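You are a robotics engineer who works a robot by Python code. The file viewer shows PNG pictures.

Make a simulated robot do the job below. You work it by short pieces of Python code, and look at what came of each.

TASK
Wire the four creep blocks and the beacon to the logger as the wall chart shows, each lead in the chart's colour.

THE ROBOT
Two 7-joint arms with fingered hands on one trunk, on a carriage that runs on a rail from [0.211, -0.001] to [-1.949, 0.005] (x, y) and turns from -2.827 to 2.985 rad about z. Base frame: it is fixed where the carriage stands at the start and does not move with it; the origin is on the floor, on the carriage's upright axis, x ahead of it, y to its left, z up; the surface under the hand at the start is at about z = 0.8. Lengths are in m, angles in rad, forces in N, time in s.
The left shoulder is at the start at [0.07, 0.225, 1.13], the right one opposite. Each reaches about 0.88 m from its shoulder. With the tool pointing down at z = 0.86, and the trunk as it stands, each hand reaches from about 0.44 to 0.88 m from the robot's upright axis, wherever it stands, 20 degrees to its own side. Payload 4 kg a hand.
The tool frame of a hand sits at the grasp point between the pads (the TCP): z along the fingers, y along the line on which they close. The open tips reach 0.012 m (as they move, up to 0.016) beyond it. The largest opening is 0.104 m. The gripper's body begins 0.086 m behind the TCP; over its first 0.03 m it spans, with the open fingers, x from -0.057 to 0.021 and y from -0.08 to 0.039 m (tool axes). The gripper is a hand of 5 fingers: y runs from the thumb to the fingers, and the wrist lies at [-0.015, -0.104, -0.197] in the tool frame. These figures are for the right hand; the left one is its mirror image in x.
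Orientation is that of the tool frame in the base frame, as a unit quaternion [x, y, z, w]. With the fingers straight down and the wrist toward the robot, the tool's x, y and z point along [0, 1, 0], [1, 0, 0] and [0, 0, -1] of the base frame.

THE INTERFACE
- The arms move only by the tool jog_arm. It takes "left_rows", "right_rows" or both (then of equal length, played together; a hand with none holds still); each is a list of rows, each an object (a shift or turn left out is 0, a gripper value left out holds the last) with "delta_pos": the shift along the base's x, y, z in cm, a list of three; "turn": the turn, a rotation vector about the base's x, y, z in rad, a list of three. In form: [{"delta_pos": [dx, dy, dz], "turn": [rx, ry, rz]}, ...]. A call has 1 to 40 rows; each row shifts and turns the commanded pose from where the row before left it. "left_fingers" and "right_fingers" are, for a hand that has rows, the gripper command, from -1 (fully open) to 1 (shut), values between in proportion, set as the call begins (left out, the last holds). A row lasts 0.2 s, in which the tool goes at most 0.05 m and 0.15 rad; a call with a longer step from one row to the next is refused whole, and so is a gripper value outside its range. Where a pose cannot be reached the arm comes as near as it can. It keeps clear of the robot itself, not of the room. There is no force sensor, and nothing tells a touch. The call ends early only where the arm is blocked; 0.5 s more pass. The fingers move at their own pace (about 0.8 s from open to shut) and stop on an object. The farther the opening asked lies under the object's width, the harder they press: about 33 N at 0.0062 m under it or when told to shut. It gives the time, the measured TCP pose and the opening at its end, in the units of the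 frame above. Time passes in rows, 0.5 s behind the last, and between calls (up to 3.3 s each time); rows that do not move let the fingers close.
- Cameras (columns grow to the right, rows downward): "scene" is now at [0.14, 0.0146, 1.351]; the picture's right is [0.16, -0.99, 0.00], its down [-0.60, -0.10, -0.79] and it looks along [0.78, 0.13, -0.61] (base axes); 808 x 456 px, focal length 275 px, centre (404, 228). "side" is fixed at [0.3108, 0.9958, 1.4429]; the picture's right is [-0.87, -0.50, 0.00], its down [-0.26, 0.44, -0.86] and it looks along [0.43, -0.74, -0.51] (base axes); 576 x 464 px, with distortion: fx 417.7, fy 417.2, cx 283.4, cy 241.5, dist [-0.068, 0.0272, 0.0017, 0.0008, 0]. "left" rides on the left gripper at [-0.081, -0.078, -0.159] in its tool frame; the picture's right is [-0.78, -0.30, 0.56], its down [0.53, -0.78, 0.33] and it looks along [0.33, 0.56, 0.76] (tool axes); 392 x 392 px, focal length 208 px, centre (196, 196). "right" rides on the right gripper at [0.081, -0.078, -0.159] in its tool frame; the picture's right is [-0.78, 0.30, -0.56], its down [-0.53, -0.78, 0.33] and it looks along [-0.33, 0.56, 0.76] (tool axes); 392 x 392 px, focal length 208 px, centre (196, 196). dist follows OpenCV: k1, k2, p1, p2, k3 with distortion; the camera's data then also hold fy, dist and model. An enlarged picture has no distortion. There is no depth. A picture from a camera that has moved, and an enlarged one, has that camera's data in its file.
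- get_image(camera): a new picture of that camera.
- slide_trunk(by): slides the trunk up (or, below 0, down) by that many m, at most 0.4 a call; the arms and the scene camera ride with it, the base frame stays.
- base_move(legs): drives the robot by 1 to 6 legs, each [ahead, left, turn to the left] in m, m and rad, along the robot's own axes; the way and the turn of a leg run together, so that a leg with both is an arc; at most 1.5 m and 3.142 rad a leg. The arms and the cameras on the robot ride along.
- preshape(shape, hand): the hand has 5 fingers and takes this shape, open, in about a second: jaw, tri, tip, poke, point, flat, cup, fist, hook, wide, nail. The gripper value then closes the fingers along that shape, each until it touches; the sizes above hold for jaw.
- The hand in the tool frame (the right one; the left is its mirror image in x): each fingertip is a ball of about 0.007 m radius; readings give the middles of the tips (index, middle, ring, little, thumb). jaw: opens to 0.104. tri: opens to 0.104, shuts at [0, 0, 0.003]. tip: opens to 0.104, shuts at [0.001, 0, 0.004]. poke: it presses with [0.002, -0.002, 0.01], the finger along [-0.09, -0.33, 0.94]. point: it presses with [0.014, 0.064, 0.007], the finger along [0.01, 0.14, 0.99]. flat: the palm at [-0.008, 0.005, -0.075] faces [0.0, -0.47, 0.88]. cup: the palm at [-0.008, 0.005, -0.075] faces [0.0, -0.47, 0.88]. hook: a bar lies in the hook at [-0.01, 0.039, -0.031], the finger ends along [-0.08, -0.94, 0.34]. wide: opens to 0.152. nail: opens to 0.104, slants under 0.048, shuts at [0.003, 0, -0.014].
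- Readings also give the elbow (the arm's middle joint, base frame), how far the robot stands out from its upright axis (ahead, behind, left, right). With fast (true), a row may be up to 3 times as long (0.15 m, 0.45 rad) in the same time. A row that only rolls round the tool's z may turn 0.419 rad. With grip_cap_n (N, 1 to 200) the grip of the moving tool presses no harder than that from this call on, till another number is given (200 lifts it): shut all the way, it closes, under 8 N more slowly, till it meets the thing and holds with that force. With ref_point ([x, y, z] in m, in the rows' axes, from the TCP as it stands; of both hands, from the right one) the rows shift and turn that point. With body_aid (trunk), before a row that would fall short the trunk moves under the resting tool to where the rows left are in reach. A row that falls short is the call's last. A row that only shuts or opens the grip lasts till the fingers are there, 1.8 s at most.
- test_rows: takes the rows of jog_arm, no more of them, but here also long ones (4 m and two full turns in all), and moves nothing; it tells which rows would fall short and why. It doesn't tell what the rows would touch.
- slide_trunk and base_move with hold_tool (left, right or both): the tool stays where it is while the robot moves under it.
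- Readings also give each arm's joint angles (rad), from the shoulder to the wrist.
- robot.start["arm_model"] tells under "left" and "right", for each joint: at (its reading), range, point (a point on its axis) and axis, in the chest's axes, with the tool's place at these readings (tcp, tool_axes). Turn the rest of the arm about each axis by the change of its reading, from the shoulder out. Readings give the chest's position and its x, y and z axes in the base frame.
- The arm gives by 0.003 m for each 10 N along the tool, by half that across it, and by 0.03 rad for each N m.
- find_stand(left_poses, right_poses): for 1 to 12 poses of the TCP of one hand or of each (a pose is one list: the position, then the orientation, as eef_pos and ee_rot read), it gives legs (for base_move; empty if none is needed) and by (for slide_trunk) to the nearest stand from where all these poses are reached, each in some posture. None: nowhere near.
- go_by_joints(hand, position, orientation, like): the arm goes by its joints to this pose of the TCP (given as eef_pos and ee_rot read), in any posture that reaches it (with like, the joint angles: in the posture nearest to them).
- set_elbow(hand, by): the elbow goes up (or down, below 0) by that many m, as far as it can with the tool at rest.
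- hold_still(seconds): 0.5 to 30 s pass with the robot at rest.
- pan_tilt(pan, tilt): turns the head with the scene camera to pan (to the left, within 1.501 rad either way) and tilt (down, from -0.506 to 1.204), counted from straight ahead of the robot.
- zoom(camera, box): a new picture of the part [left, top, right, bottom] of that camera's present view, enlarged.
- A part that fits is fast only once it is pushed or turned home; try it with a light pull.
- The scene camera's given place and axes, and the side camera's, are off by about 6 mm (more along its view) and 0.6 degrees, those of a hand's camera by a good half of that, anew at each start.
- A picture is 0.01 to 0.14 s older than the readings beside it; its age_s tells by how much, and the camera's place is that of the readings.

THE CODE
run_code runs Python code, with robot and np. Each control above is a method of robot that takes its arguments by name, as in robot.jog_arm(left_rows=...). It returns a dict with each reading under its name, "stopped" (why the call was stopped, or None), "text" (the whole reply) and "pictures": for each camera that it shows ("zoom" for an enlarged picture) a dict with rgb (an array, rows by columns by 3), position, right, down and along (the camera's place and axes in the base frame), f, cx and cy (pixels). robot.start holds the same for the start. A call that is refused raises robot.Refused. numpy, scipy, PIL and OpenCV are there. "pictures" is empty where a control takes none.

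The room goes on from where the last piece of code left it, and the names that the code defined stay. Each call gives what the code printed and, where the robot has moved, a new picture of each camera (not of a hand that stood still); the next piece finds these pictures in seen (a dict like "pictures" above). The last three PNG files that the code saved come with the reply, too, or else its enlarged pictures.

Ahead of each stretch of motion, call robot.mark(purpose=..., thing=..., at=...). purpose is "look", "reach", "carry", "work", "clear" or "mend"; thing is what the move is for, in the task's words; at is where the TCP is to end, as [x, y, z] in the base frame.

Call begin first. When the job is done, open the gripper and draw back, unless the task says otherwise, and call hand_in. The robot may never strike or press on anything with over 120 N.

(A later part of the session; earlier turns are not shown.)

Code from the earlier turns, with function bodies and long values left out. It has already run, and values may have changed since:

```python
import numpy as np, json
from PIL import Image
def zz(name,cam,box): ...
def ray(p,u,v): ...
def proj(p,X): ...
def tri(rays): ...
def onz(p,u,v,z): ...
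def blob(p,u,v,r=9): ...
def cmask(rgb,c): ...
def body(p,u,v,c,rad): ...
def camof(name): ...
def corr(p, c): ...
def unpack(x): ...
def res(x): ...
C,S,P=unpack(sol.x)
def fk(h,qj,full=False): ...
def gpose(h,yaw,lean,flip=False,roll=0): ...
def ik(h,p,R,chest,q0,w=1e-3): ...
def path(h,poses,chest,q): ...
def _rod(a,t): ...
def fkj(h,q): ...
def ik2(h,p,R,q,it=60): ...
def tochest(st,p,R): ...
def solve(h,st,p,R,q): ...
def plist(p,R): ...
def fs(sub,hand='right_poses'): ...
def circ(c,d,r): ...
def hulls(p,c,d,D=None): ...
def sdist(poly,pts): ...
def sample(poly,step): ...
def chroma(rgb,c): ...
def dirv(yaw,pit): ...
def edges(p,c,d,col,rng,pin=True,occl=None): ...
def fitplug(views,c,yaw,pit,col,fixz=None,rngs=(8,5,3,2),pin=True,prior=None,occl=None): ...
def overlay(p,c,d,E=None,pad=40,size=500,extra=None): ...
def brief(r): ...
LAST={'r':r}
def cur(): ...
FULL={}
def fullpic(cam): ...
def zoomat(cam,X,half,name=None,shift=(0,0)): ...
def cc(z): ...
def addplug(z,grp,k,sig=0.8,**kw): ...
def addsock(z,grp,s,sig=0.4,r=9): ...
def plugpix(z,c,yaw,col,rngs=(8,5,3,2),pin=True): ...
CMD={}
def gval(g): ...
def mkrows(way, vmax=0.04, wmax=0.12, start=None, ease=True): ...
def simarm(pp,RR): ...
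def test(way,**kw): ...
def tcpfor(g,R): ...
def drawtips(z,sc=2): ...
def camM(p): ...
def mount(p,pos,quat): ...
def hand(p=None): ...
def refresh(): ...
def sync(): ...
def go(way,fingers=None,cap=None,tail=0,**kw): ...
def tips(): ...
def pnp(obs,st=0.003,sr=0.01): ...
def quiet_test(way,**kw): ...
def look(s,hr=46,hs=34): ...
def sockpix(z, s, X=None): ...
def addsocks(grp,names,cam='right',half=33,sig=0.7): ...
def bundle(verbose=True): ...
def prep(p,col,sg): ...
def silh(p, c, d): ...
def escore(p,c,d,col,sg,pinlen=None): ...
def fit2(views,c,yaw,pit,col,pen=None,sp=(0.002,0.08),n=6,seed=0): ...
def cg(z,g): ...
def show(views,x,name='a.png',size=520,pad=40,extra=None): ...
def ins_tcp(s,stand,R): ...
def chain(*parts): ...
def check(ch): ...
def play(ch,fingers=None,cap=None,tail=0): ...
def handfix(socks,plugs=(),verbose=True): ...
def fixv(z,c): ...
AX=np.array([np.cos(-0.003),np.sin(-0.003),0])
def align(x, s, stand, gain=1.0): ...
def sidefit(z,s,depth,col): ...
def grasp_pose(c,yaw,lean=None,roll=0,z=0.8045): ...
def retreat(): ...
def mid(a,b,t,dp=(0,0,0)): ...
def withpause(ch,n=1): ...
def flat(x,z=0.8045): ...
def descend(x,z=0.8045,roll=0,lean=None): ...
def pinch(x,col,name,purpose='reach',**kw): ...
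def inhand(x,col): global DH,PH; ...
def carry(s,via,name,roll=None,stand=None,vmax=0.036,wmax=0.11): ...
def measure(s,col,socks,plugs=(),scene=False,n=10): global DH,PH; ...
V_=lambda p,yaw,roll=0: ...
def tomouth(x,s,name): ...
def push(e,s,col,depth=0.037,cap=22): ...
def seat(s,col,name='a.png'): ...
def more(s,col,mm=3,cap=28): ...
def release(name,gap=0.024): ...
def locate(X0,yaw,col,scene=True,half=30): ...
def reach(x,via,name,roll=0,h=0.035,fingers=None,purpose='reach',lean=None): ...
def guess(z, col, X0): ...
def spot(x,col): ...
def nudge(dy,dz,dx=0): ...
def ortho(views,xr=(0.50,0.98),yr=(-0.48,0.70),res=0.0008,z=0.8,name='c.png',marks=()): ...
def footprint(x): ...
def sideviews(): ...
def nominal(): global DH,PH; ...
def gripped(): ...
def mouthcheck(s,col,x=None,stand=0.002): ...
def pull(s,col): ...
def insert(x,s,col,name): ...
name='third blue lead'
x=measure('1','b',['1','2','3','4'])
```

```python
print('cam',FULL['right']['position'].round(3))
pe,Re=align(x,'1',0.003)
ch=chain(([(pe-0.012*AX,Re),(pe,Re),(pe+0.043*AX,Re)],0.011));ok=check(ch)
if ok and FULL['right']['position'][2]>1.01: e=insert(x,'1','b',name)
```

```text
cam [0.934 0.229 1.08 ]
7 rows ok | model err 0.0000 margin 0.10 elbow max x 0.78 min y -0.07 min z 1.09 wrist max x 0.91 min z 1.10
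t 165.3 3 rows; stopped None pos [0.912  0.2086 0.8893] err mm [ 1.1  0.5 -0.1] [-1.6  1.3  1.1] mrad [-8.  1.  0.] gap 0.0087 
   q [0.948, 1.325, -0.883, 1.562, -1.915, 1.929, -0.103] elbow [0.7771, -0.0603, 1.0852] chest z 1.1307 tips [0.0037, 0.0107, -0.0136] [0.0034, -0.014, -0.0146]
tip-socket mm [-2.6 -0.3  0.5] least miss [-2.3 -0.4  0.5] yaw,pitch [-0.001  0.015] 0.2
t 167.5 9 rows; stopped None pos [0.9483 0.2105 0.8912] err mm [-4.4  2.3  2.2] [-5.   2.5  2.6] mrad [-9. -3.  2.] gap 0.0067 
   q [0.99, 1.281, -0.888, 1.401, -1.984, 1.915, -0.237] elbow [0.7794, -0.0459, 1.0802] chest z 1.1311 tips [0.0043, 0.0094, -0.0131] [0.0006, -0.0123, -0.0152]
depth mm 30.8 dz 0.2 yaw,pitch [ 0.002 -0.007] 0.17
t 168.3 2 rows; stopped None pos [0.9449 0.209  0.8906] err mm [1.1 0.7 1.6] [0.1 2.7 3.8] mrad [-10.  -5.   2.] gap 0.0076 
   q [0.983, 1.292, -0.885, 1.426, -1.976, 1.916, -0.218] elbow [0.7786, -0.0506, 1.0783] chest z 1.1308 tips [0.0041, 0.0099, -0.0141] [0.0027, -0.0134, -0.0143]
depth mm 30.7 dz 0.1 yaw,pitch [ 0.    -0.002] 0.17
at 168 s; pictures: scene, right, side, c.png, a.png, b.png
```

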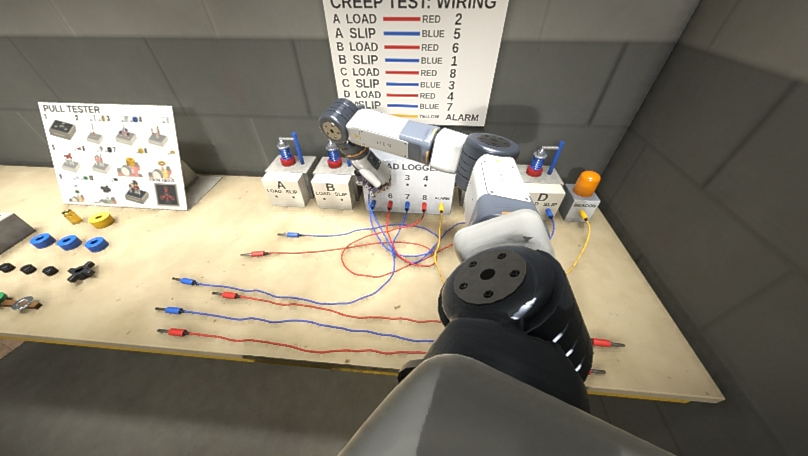

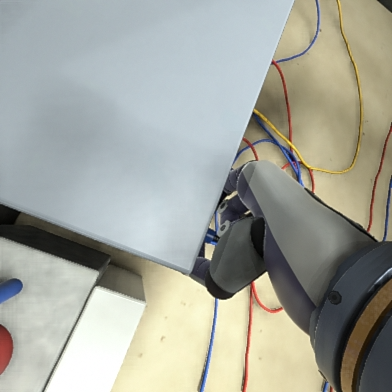

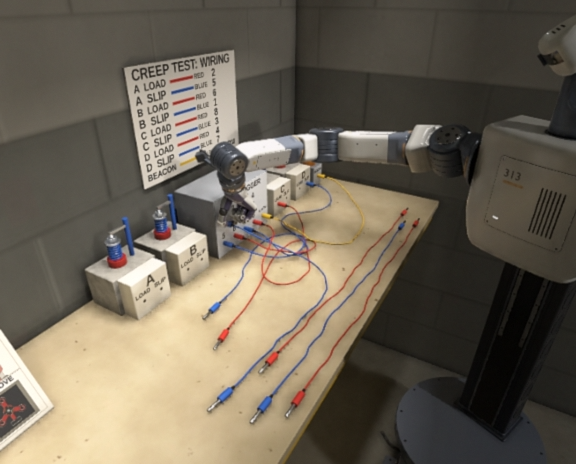

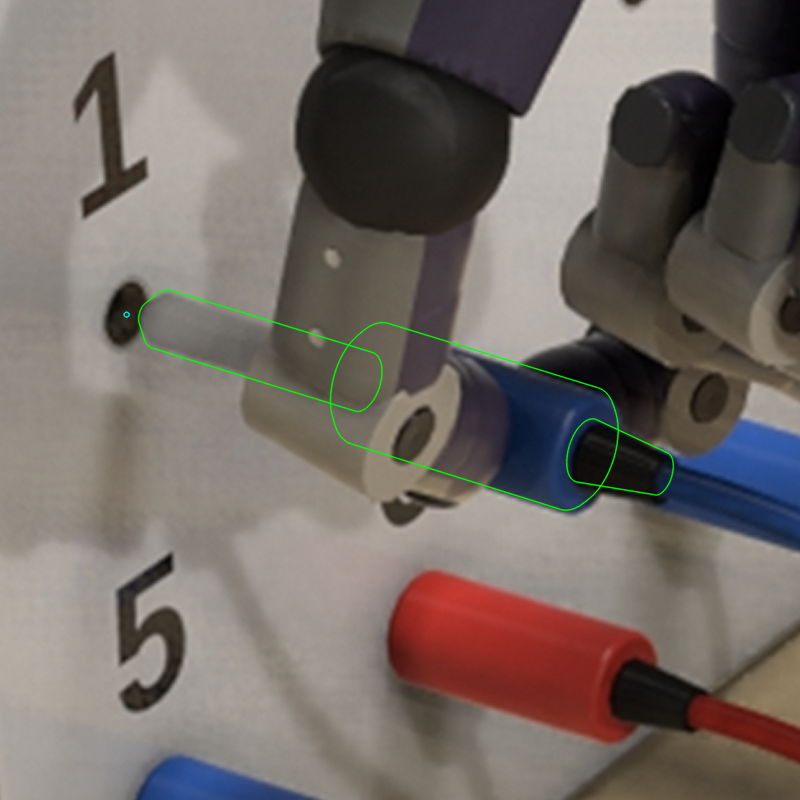

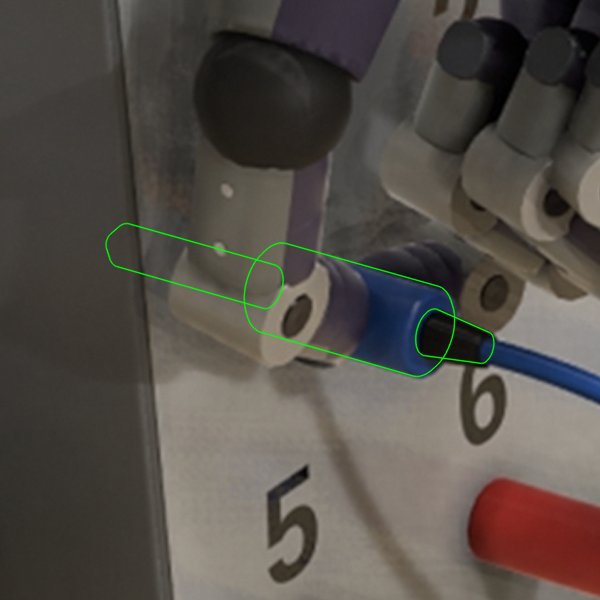

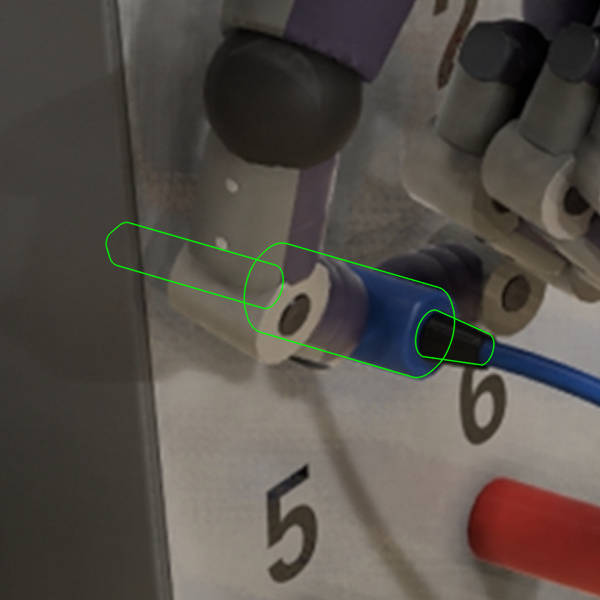

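```python
release(name)
x=locate(np.array([0.76,0.482,0.8045]),1.75,'r')
ortho(sideviews(),marks=footprint(x),name='a.png',z=0.802)
pg,Rg=grasp_pose(x[:3],x[3]);print(pg,CMD['p'])
ch=chain(([V_([0.85,0.30,0.925],25,15),(pg+[0,0,0.035],Rg)],0.042,dict(wmax=0.135)));check(ch)
```

```text
t 170.1 3 rows; stopped None pos [0.9287 0.2009 0.915 ] err mm [0.5 1.7 0.1] [-1.1  2.2  0.4] mrad [-10.  -2.   2.] gap 0.0244 
   q [0.991, 1.339, -0.862, 1.518, -1.929, 1.972, -0.173] elbow [0.7795, -0.0649, 1.0904] chest z 1.1308 tips [0.0024, 0.02, -0.014] [0.0036, -0.0203, -0.0156]
located [ 7.6060e-01  4.8070e-01  8.0450e-01  1.7542e+00 -2.0000e-04] 0.67
[0.76168941 0.47900854 0.78969934] [0.92819858 0.19915019 0.91487263]
14 rows ok | model err 0.0000 margin 0.02 elbow max x 0.78 min y -0.07 min z 1.10 wrist max x 0.88 min z 1.02
at 170 s; pictures: scene, right, side, c.png, a.png
```

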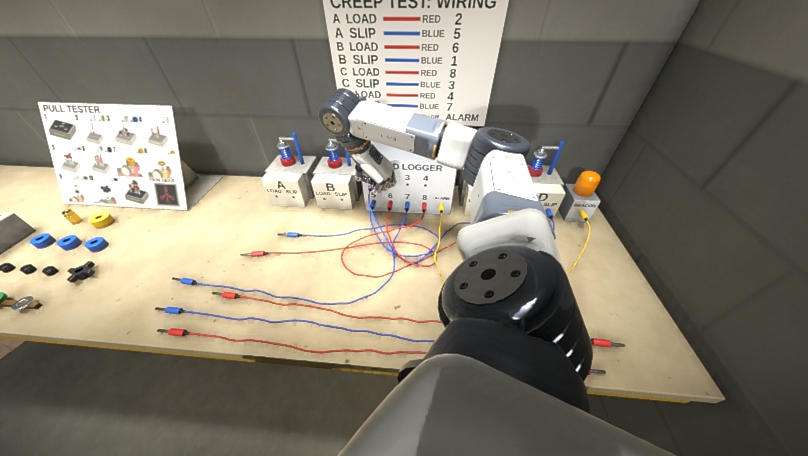

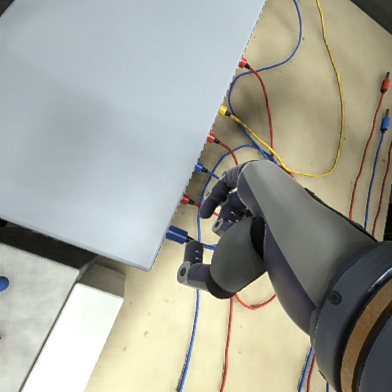

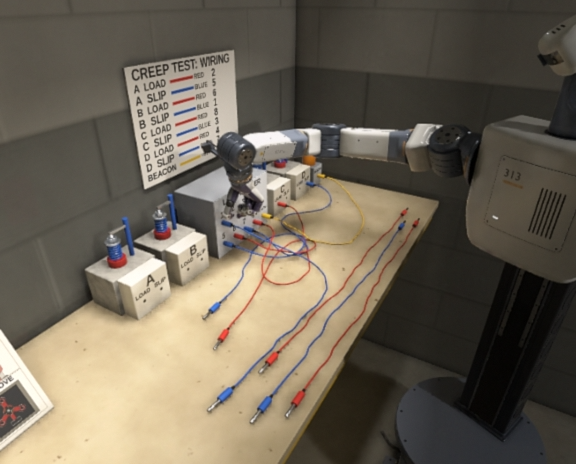

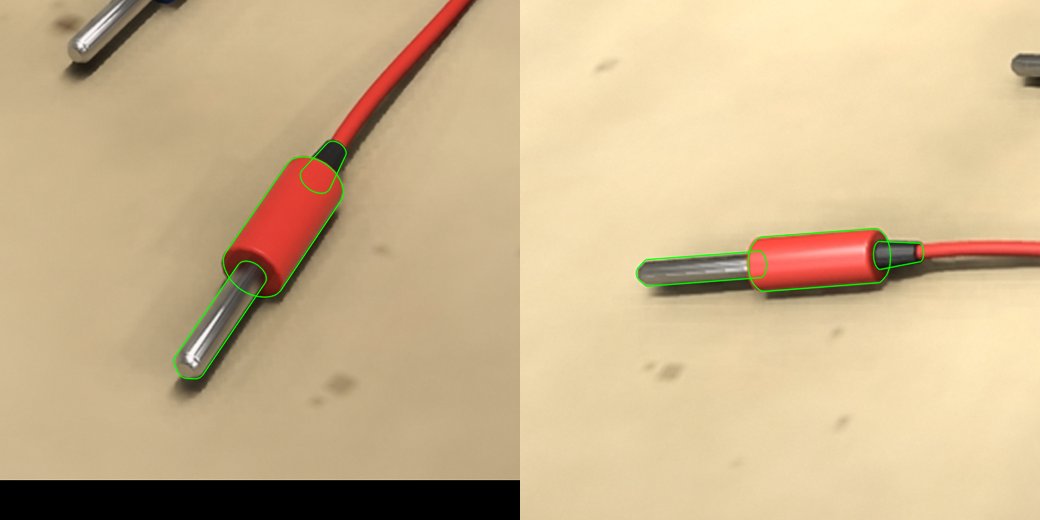

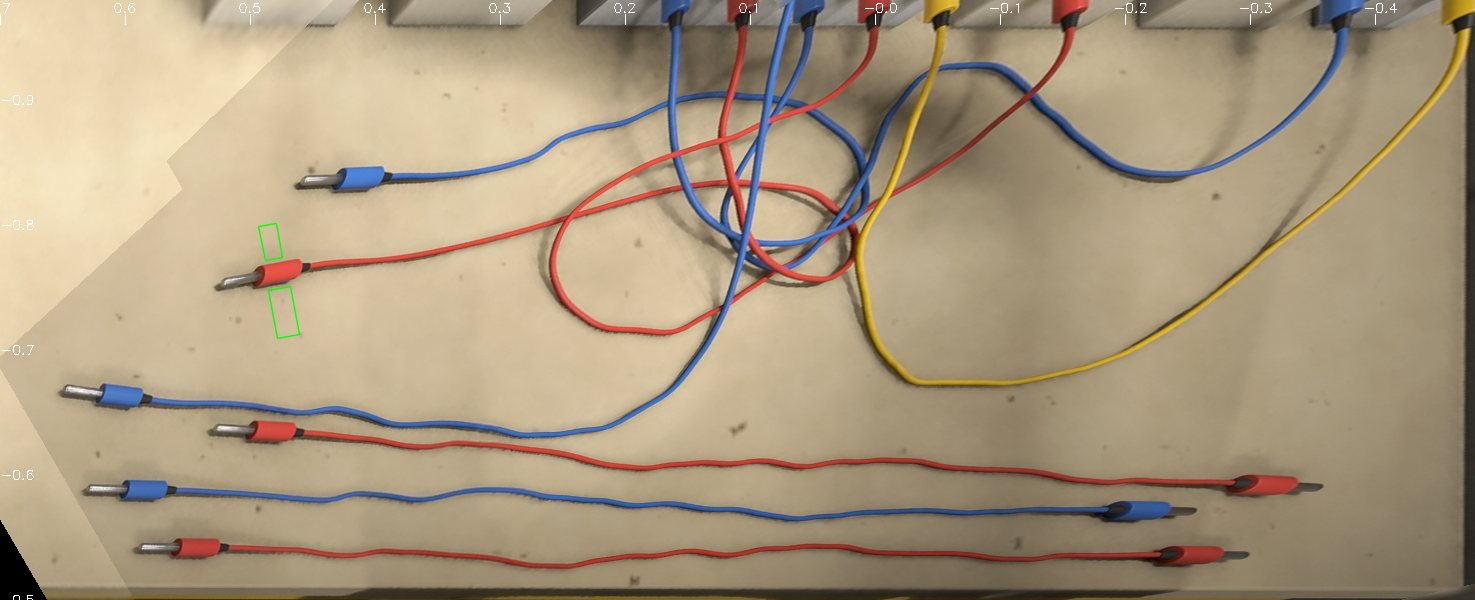

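```python
name='first red lead';x0=x.copy()
reach(x,[V_([0.85,0.29,0.925],25,17)],name,fingers=gval(0.022))
x=spot(x,'r');print(x0.round(4))
```

```text
14 rows ok | model err 0.0000 margin 0.04 elbow max x 0.78 min y -0.07 min z 1.10 wrist max x 0.88 min z 1.02
t 173.3 14 rows; stopped None pos [0.7604 0.4793 0.8246] err mm [-1.3  0.3 -0.1] [-1.6  0.5  1.6] mrad [ 4. -5.  5.] gap 0.0227 
   q [1.297, 0.838, -1.504, 1.553, -2.431, 1.414, -1.258] elbow [0.7525, 0.1051, 1.0667] chest z 1.1295 tips [0.0033, 0.0186, -0.0142] [0.0026, -0.0188, -0.0153]
spot [7.6140e-01 4.7990e-01 8.0450e-01 1.7851e+00 1.0000e-04] 0.45
[ 7.6060e-01  4.8070e-01  8.0450e-01  1.7542e+00 -2.0000e-04]
at 173 s; pictures: scene, right, side, a.png
```

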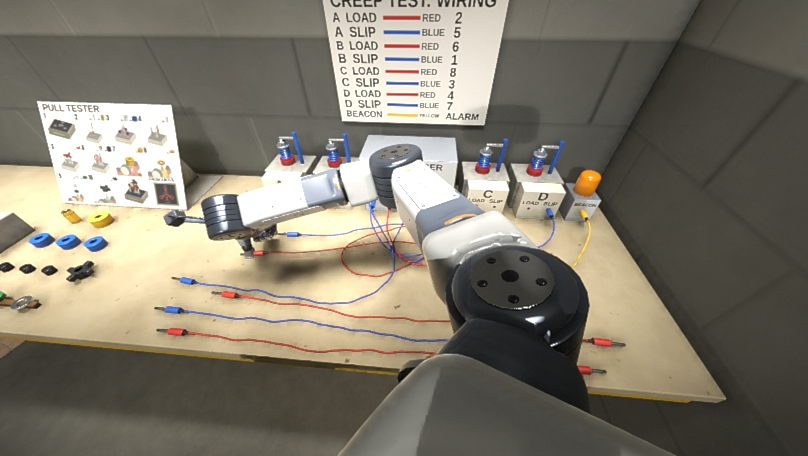

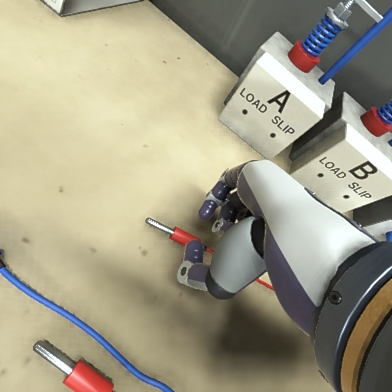

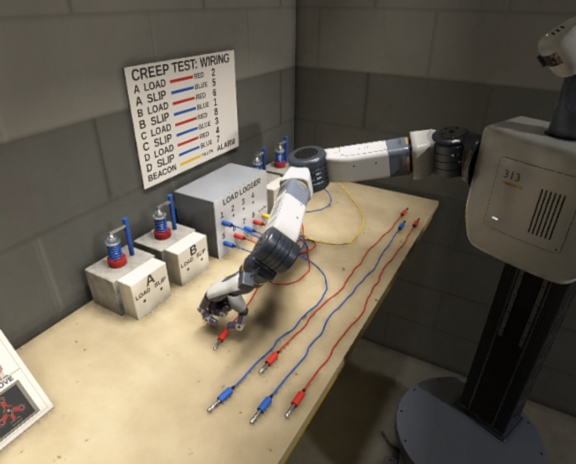

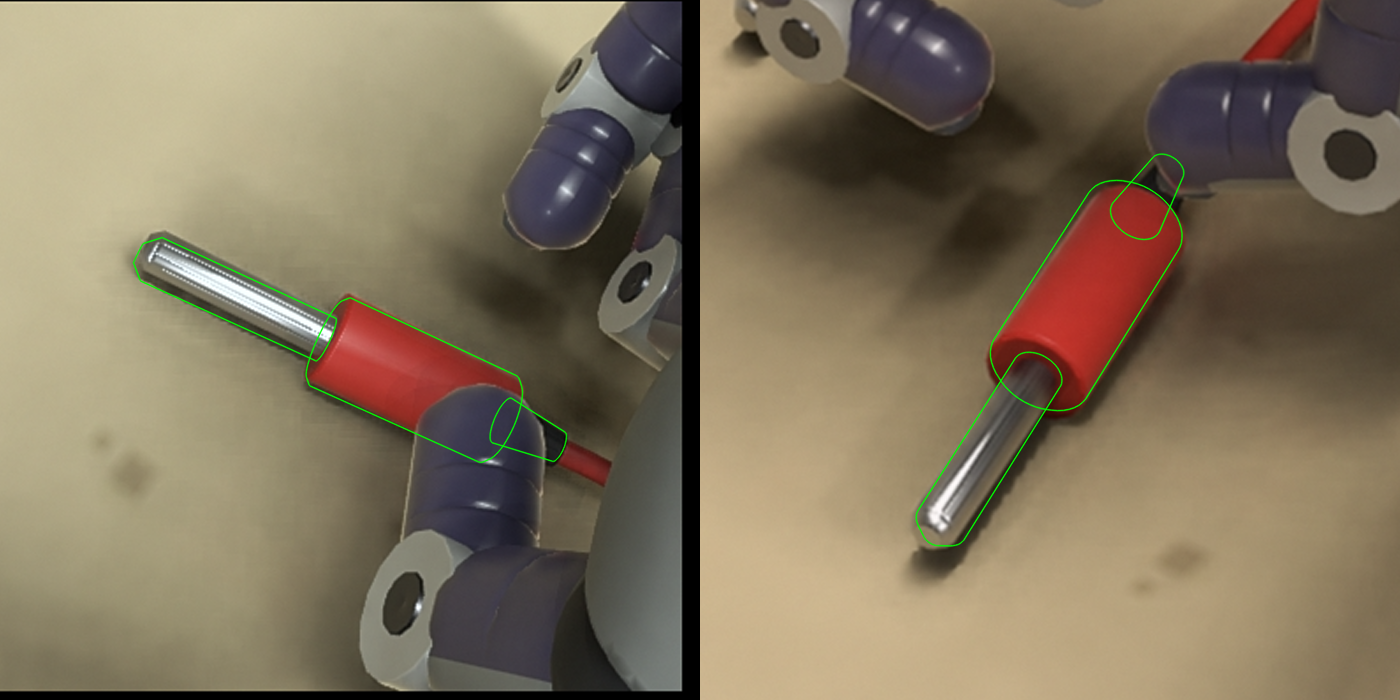

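```python
x[3]=1.758
y=pinch(x,'r',name)
if gripped():
    nominal()
    carry('BL',[V_([0.81,0.41,0.862],45,14)],name,roll=np.radians(20))
    x=measure('BL','r',['BL','BS','AL','AS'])
```

```text
t 174.4 3 rows; stopped None pos [0.7644 0.4784 0.7916] err mm [0.2 1.  1.9] [-0.5  0.8  3.6] mrad [ 8. -6. -2.] gap 0.0229 
   q [1.244, 0.826, -1.524, 1.511, -2.471, 1.351, -1.229] elbow [0.7476, 0.1067, 1.052] chest z 1.1299 tips [0.0033, 0.0186, -0.0142] [0.0023, -0.0188, -0.0158]
t 175.2 1 rows; stopped None pos [0.7641 0.4785 0.7918] err mm [-0.2  1.1  2.1] [-0.8  0.8  3.9] mrad [ 8. -5. -2.] gap 0.0124 
   q [1.246, 0.826, -1.522, 1.513, -2.47, 1.351, -1.229] elbow [0.7476, 0.1067, 1.052] chest z 1.1298 tips [0.004, 0.0104, -0.0121] [0.0029, -0.015, -0.0152]
plug [7.6400e-01 4.8130e-01 8.0500e-01 1.8043e+00 2.0000e-04] 0.46 in hand [ 0.0051  0.0005 -0.0125] [ 0.982 -0.048  0.18 ] tips z [0.8045 0.8072]
grip ok
20 rows ok | model err 0.0000 margin 0.34 elbow max x 0.76 min y 0.09 min z 1.06 wrist max x 0.83 min z 0.98
t 179.7 20 rows; stopped None pos [0.8851 0.3628 0.8256] err mm [ 2.5 -0.3 -0.6] [0.1 1.1 0.7] mrad [-8. -7. -3.] gap 0.0092 
   q [1.197, 0.885, -1.185, 1.134, -2.023, 1.831, -0.115] elbow [0.7592, 0.0862, 1.0539] chest z 1.1298 tips [0.003, 0.011, -0.0136] [0.003, -0.0142, -0.0149]
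BL [ 2.8 -7.2] 1.08; BS [ 2.1 -6.5] 1.08; AL [ 16.4 -27. ] 0.68; AS [  5.3 -10.3] 1.05; 
 fix [-1.3 -0.4  0.2 -0.2  0.8 -0.3] res [ 0.1  0.1  0.1  0.1 -0.2  0. ]
plug [ 0.888   0.3596  0.8375 -0.0114  0.0115] 0.26 in hand [ 0.0053  0.0002 -0.0117] [0.986 0.006 0.167] tip-socket mm [-29.4   0.5   0.3]
at 180 s; pictures: scene, right, side, b.png, a.png
```

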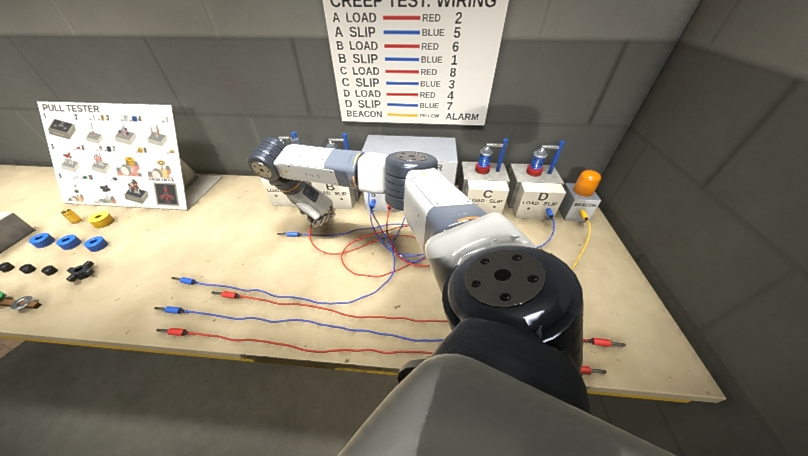

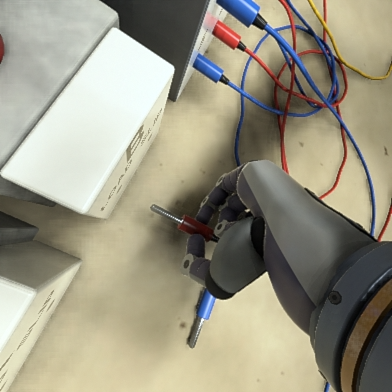

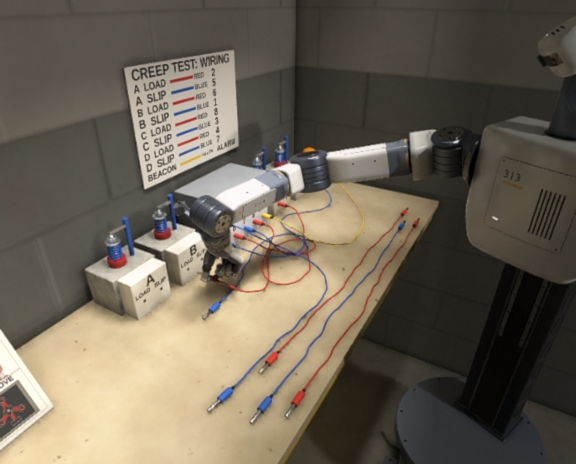

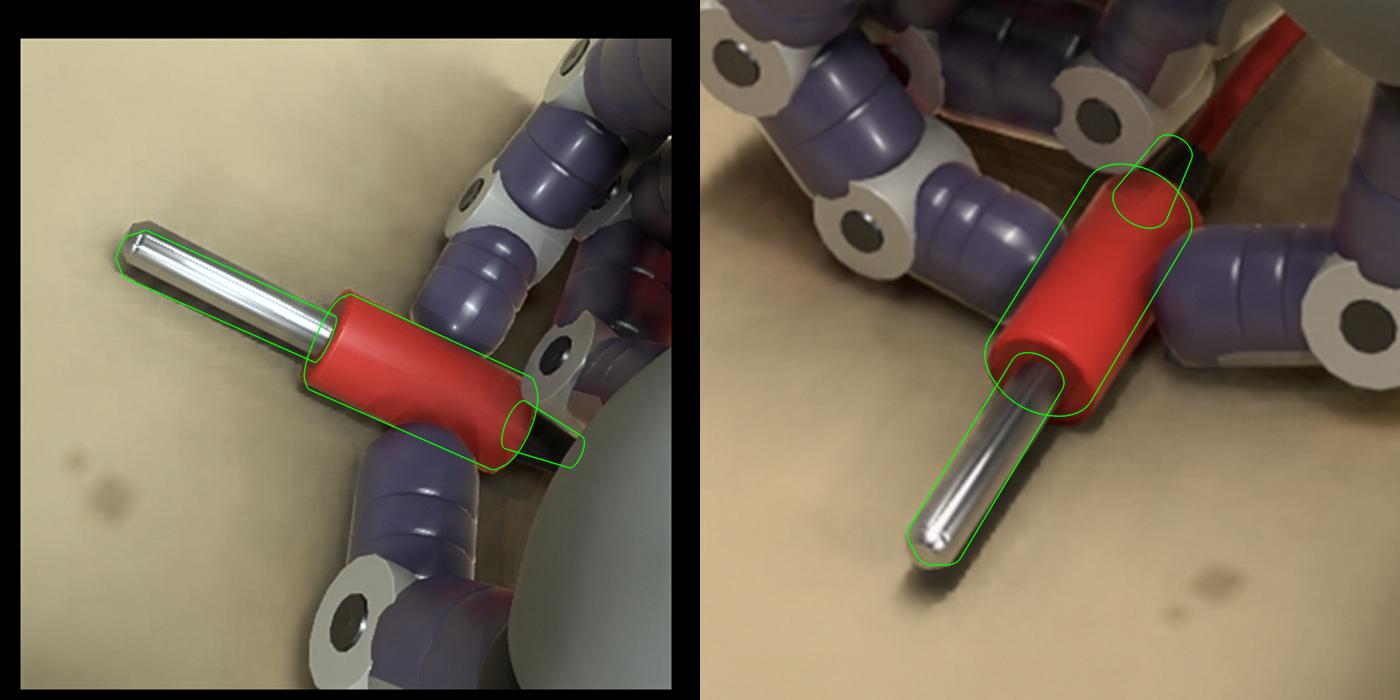

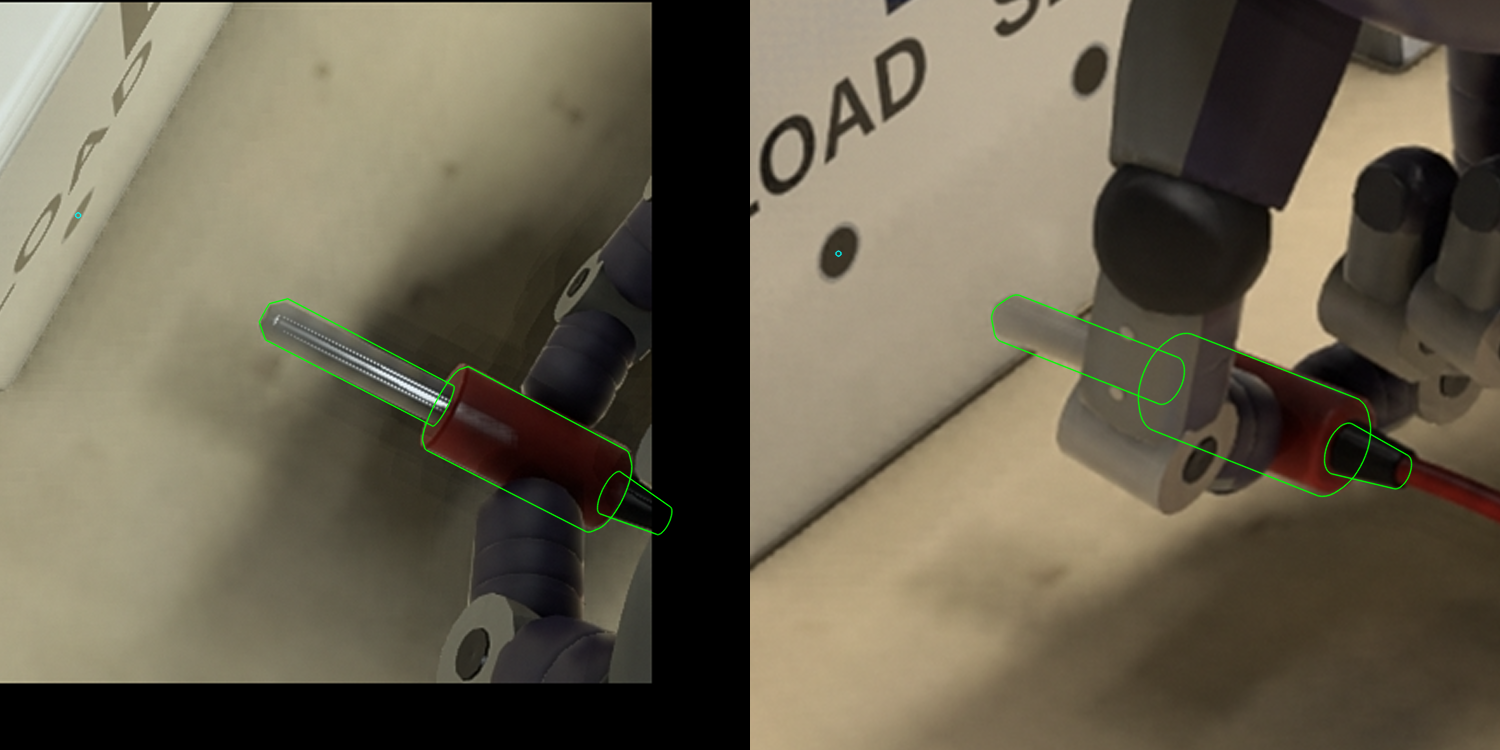

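```python
print('cam',FULL['right']['position'].round(3))
pe,Re=align(x,'BL',0.003)
ch=chain(([(pe-0.012*AX,Re),(pe,Re),(pe+0.043*AX,Re)],0.011));ok=check(ch)
if ok: e=insert(x,'BL','r',name)
```

```text
cam [0.936 0.379 1.013]
7 rows ok | model err 0.0000 margin 0.21 elbow max x 0.76 min y 0.08 min z 1.06 wrist max x 0.91 min z 1.04
t 180.8 3 rows; stopped None pos [0.9088 0.3627 0.8264] err mm [-0.1  0.5 -0.1] [-1.1  1.1  1.4] mrad [-8. -5.  3.] gap 0.0092 
   q [1.223, 0.864, -1.192, 1.016, -2.037, 1.803, -0.225] elbow [0.7533, 0.0944, 1.0534] chest z 1.1298 tips [0.003, 0.011, -0.0136] [0.003, -0.0142, -0.0149]
tip-socket mm [0.4 1.6 1.7] least miss [ 0.  -0.1  0.1] yaw,pitch [-0.001  0.015] 0.2
t 183.0 9 rows; stopped None pos [0.9459 0.3638 0.826 ] err mm [-2.4  1.6 -0.5] [-3.2  2.3  0.1] mrad [-8. -8.  5.] gap 0.0055 
   q [1.271, 0.806, -1.213, 0.799, -2.068, 1.747, -0.37] elbow [0.7496, 0.1139, 1.0635] chest z 1.1287 tips [0.0031, 0.0091, -0.013] [0.0012, -0.0101, -0.0169]
depth mm 26.6 dz 0.3 yaw,pitch [ 0.005 -0.018] 0.21
t 183.7 2 rows; stopped None pos [0.9478 0.364  0.8263] err mm [-3.5  1.9 -0.2] [-4.6  3.1  0.3] mrad [-9. -7.  4.] gap 0.0055 
   q [1.274, 0.799, -1.215, 0.778, -2.072, 1.744, -0.382] elbow [0.7478, 0.1154, 1.0618] chest z 1.1287 tips [0.0031, 0.0091, -0.013] [0.0012, -0.0101, -0.0169]
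depth mm 29.5 dz 0.2 yaw,pitch [ 0.009 -0.018] 0.22
at 184 s; pictures: scene, right, side, c.png, a.png
```

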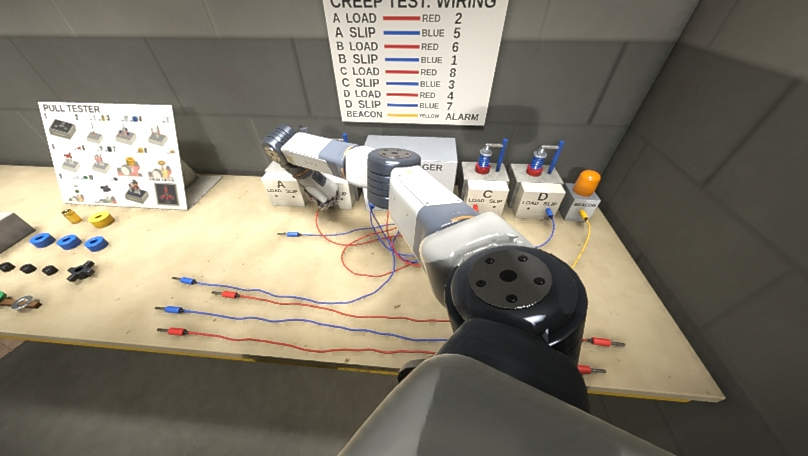

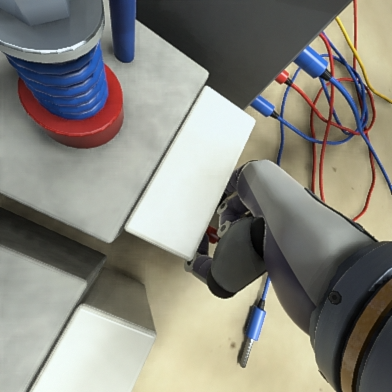

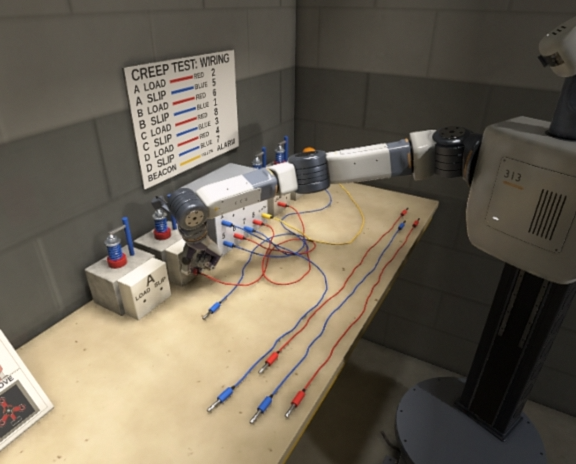

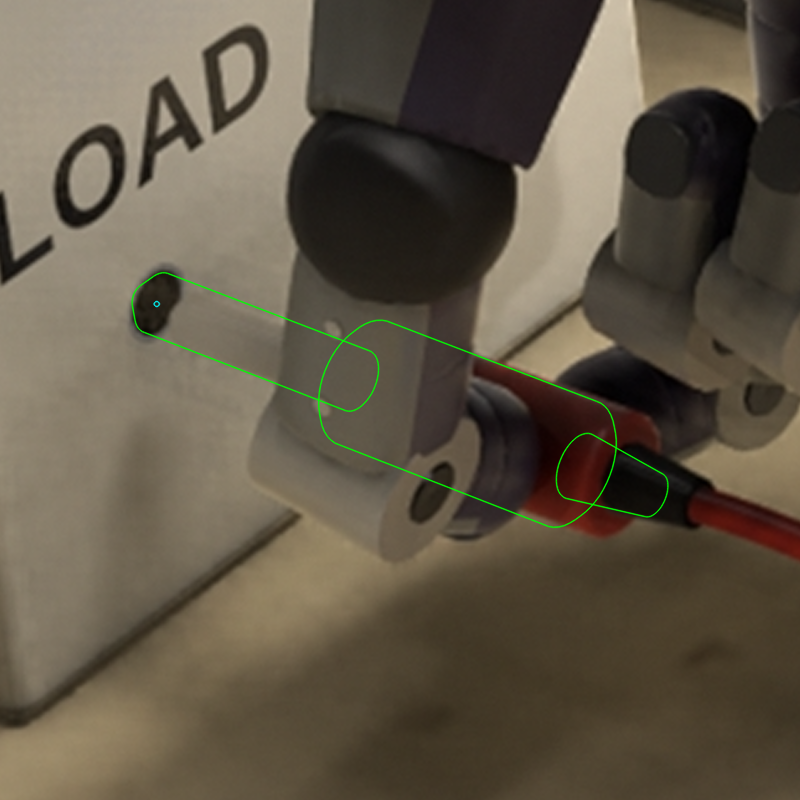

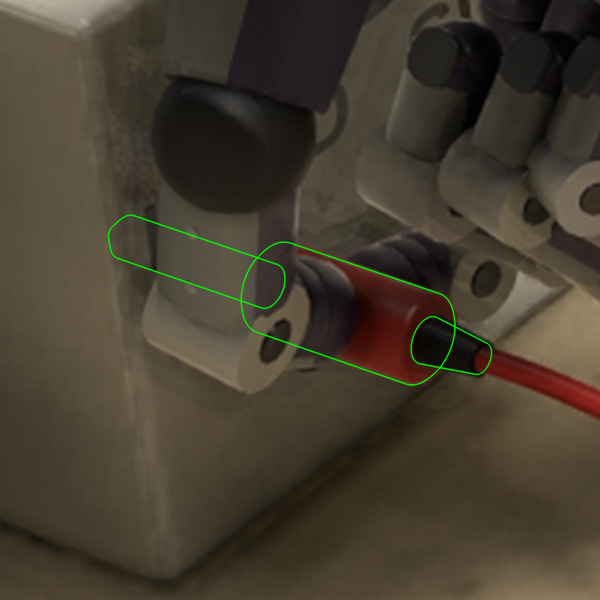

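```python
print(S['BL'],S['1'])
d=more('BL','r',mm=2.5)
if d>30: d=pull('BL','r')
```

```text
[0.96239215 0.35859564 0.83772492] [0.96182246 0.20633821 0.90289447]
t 184.5 2 rows; stopped None pos [0.9485 0.364  0.8256] err mm [-5.3  1.9 -0.9] [-4.5  1.6  0.2] mrad [-10.  -7.   6.] gap 0.0055 
   q [1.276, 0.798, -1.216, 0.768, -2.072, 1.74, -0.391] elbow [0.7472, 0.1153, 1.0641] chest z 1.1286 tips [0.0031, 0.0091, -0.013] [0.0012, -0.0101, -0.0169]
depth mm 30.5 dz 0.4 yaw,pitch [-0.003 -0.033] 0.21
t 185.4 2 rows; stopped None pos [0.9465 0.3628 0.8256] err mm [ 1.7  0.7 -1. ] [0.8 0.  0.2] mrad [-8. -6.  5.] gap 0.0066 
   q [1.267, 0.815, -1.211, 0.815, -2.066, 1.749, -0.365] elbow [0.7509, 0.1138, 1.0639] chest z 1.1298 tips [0.0035, 0.0091, -0.0138] [0.0046, -0.0133, -0.015]
depth mm 30.6 dz 0.2 yaw,pitch [-0.008 -0.016] 0.2
at 185 s; pictures: scene, side, a.png, b.png
```

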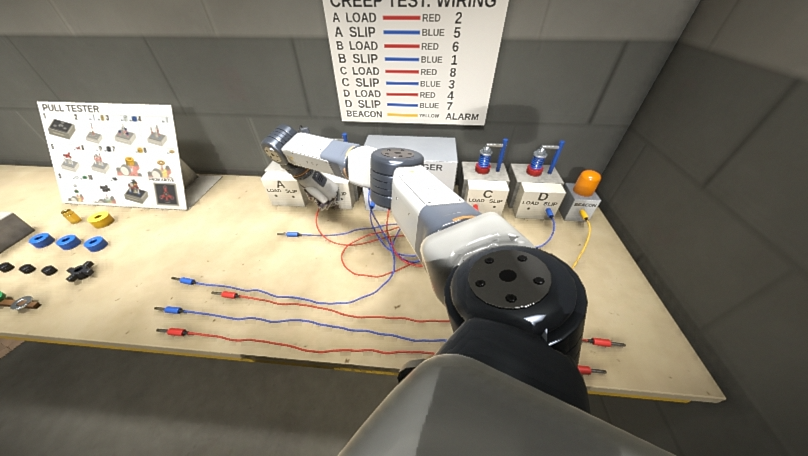

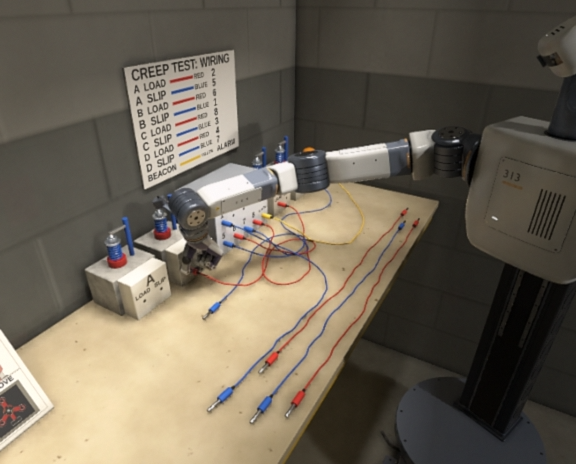

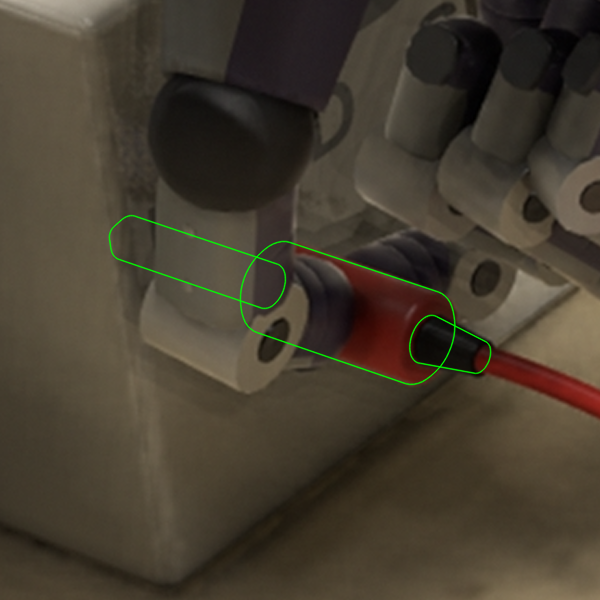

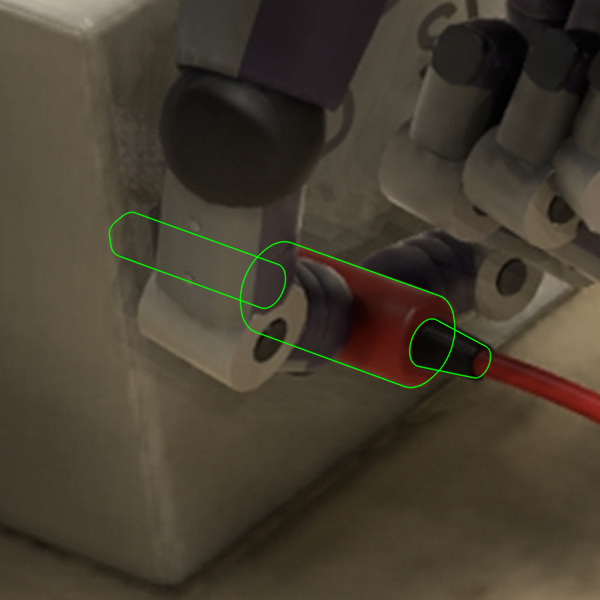

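```python
release(name)
refresh();zb=zoomat('side',S['BL']-0.015*AX,24);Image.fromarray(zb['rgb']).save('b.png')
x=locate(np.array([0.663,0.60,0.8045]),1.45,'b')
ortho(sideviews(),marks=footprint(x),name='a.png',z=0.802)
pg,Rg=grasp_pose(x[:3],x[3]);print(pg,CMD['p'])
ch=chain(([V_([0.85,0.42,0.875],22,15),(pg+[0,0,0.035],Rg)],0.042,dict(wmax=0.135)));check(ch)
```

```text
t 187.2 3 rows; stopped None pos [0.9317 0.353  0.8519] err mm [ 1.5  0.3 -0.6] [0.7 1.3 1.3] mrad [-9. -6.  5.] gap 0.0237 
   q [1.278, 0.883, -1.197, 0.97, -2.042, 1.826, -0.295] elbow [0.7608, 0.0932, 1.0713] chest z 1.1298 tips [0.002, 0.0187, -0.0132] [0.0028, -0.02, -0.0149]
located [ 0.6624  0.6064  0.8045  1.4393 -0.0016] 0.54
[0.66279747 0.60433059 0.78969934] [0.93028943 0.35269725 0.85248333]
12 rows ok | model err 0.0000 margin 0.21 elbow max x 0.76 min y 0.09 min z 1.08 wrist max x 0.88 min z 1.02
at 187 s; pictures: scene, right, side, b.png, c.png, a.png
```

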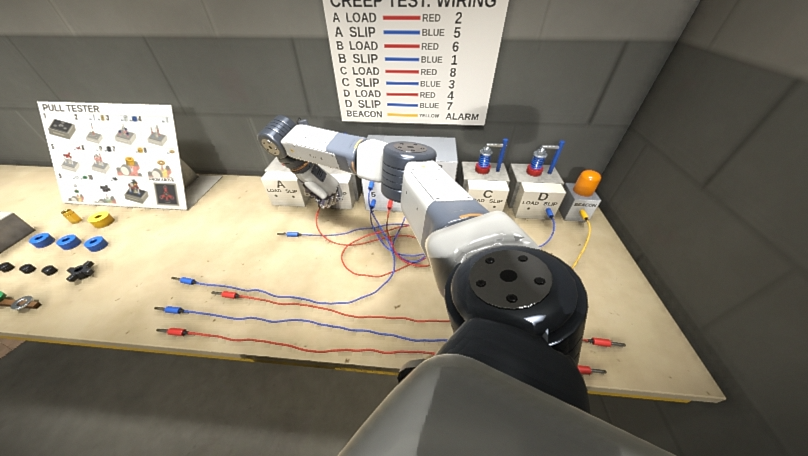

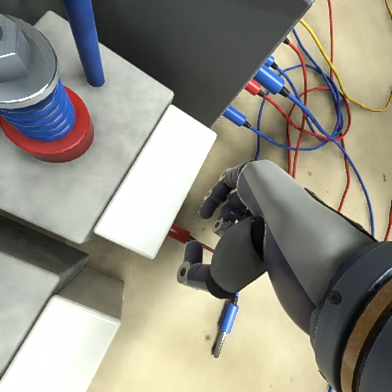

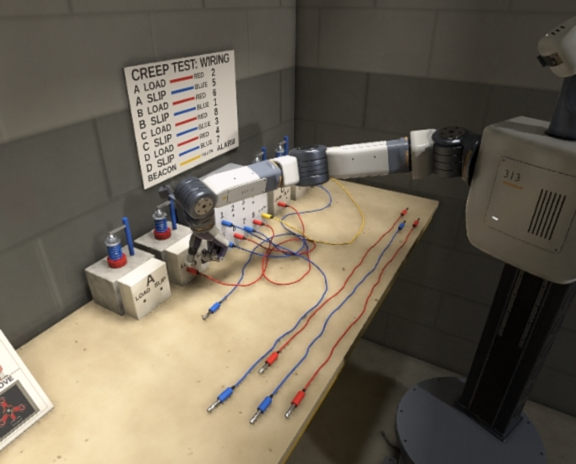

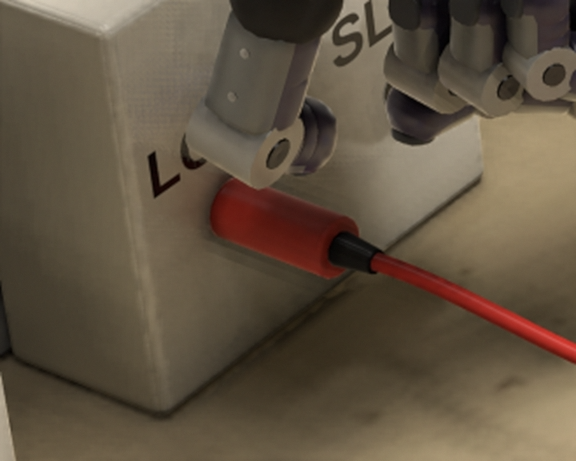

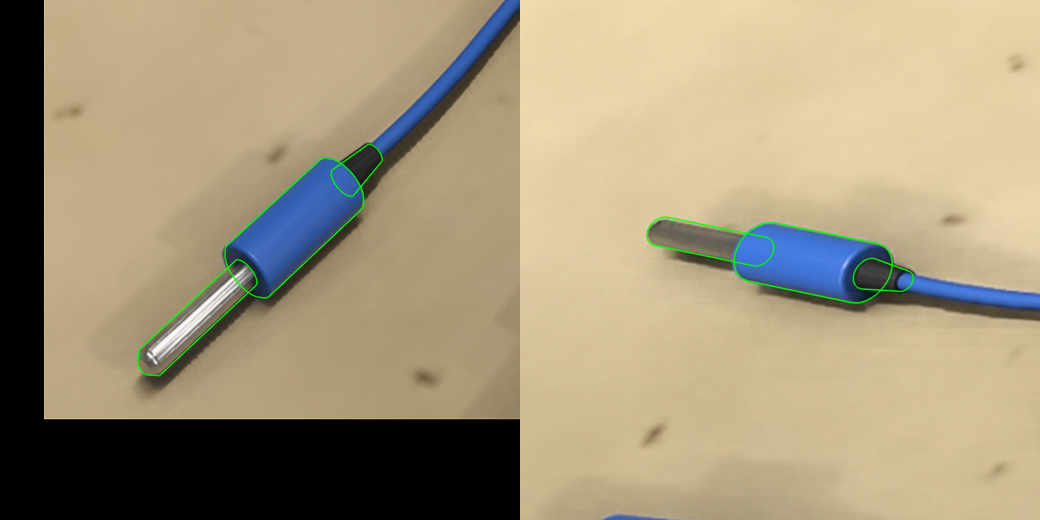

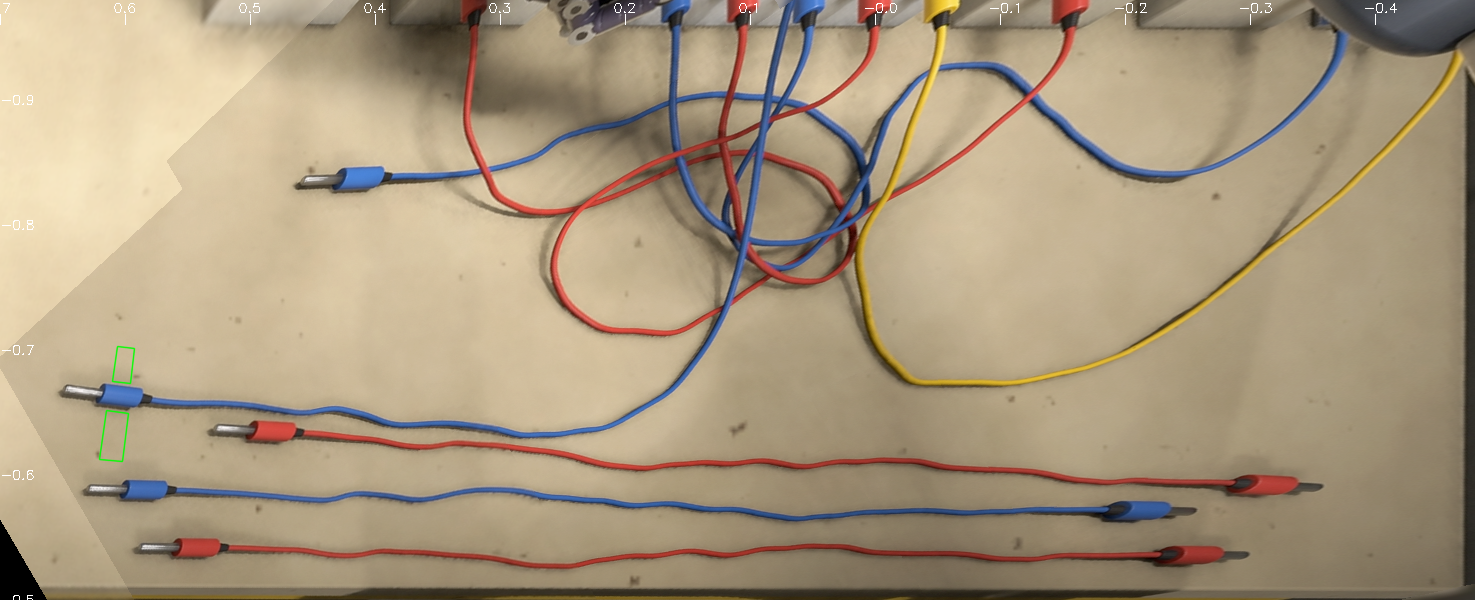

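```python
name='third blue lead';x0=x.copy()
reach(x,[V_([0.85,0.42,0.875],22,15)],name,fingers=gval(0.022))
x=spot(x,'b');print(x0.round(4))
```

```text
12 rows ok | model err 0.0000 margin 0.21 elbow max x 0.76 min y 0.09 min z 1.08 wrist max x 0.88 min z 1.02
t 190.1 12 rows; stopped None pos [0.6622 0.6048 0.8245] err mm [-0.6  0.5 -0.2] [-0.7  2.   1.6] mrad [ 1. -4.  5.] gap 0.023 
   q [1.386, 0.241, -1.578, 0.911, -2.339, 1.573, -1.042] elbow [0.6235, 0.2621, 1.0641] chest z 1.1298 tips [0.002, 0.0187, -0.0132] [0.0035, -0.0195, -0.0154]
spot [ 6.6280e-01  6.0500e-01  8.0450e-01  1.4782e+00 -1.0000e-04] 0.4
[ 0.6624  0.6064  0.8045  1.4393 -0.0016]
at 190 s; pictures: scene, right, side, a.png
```

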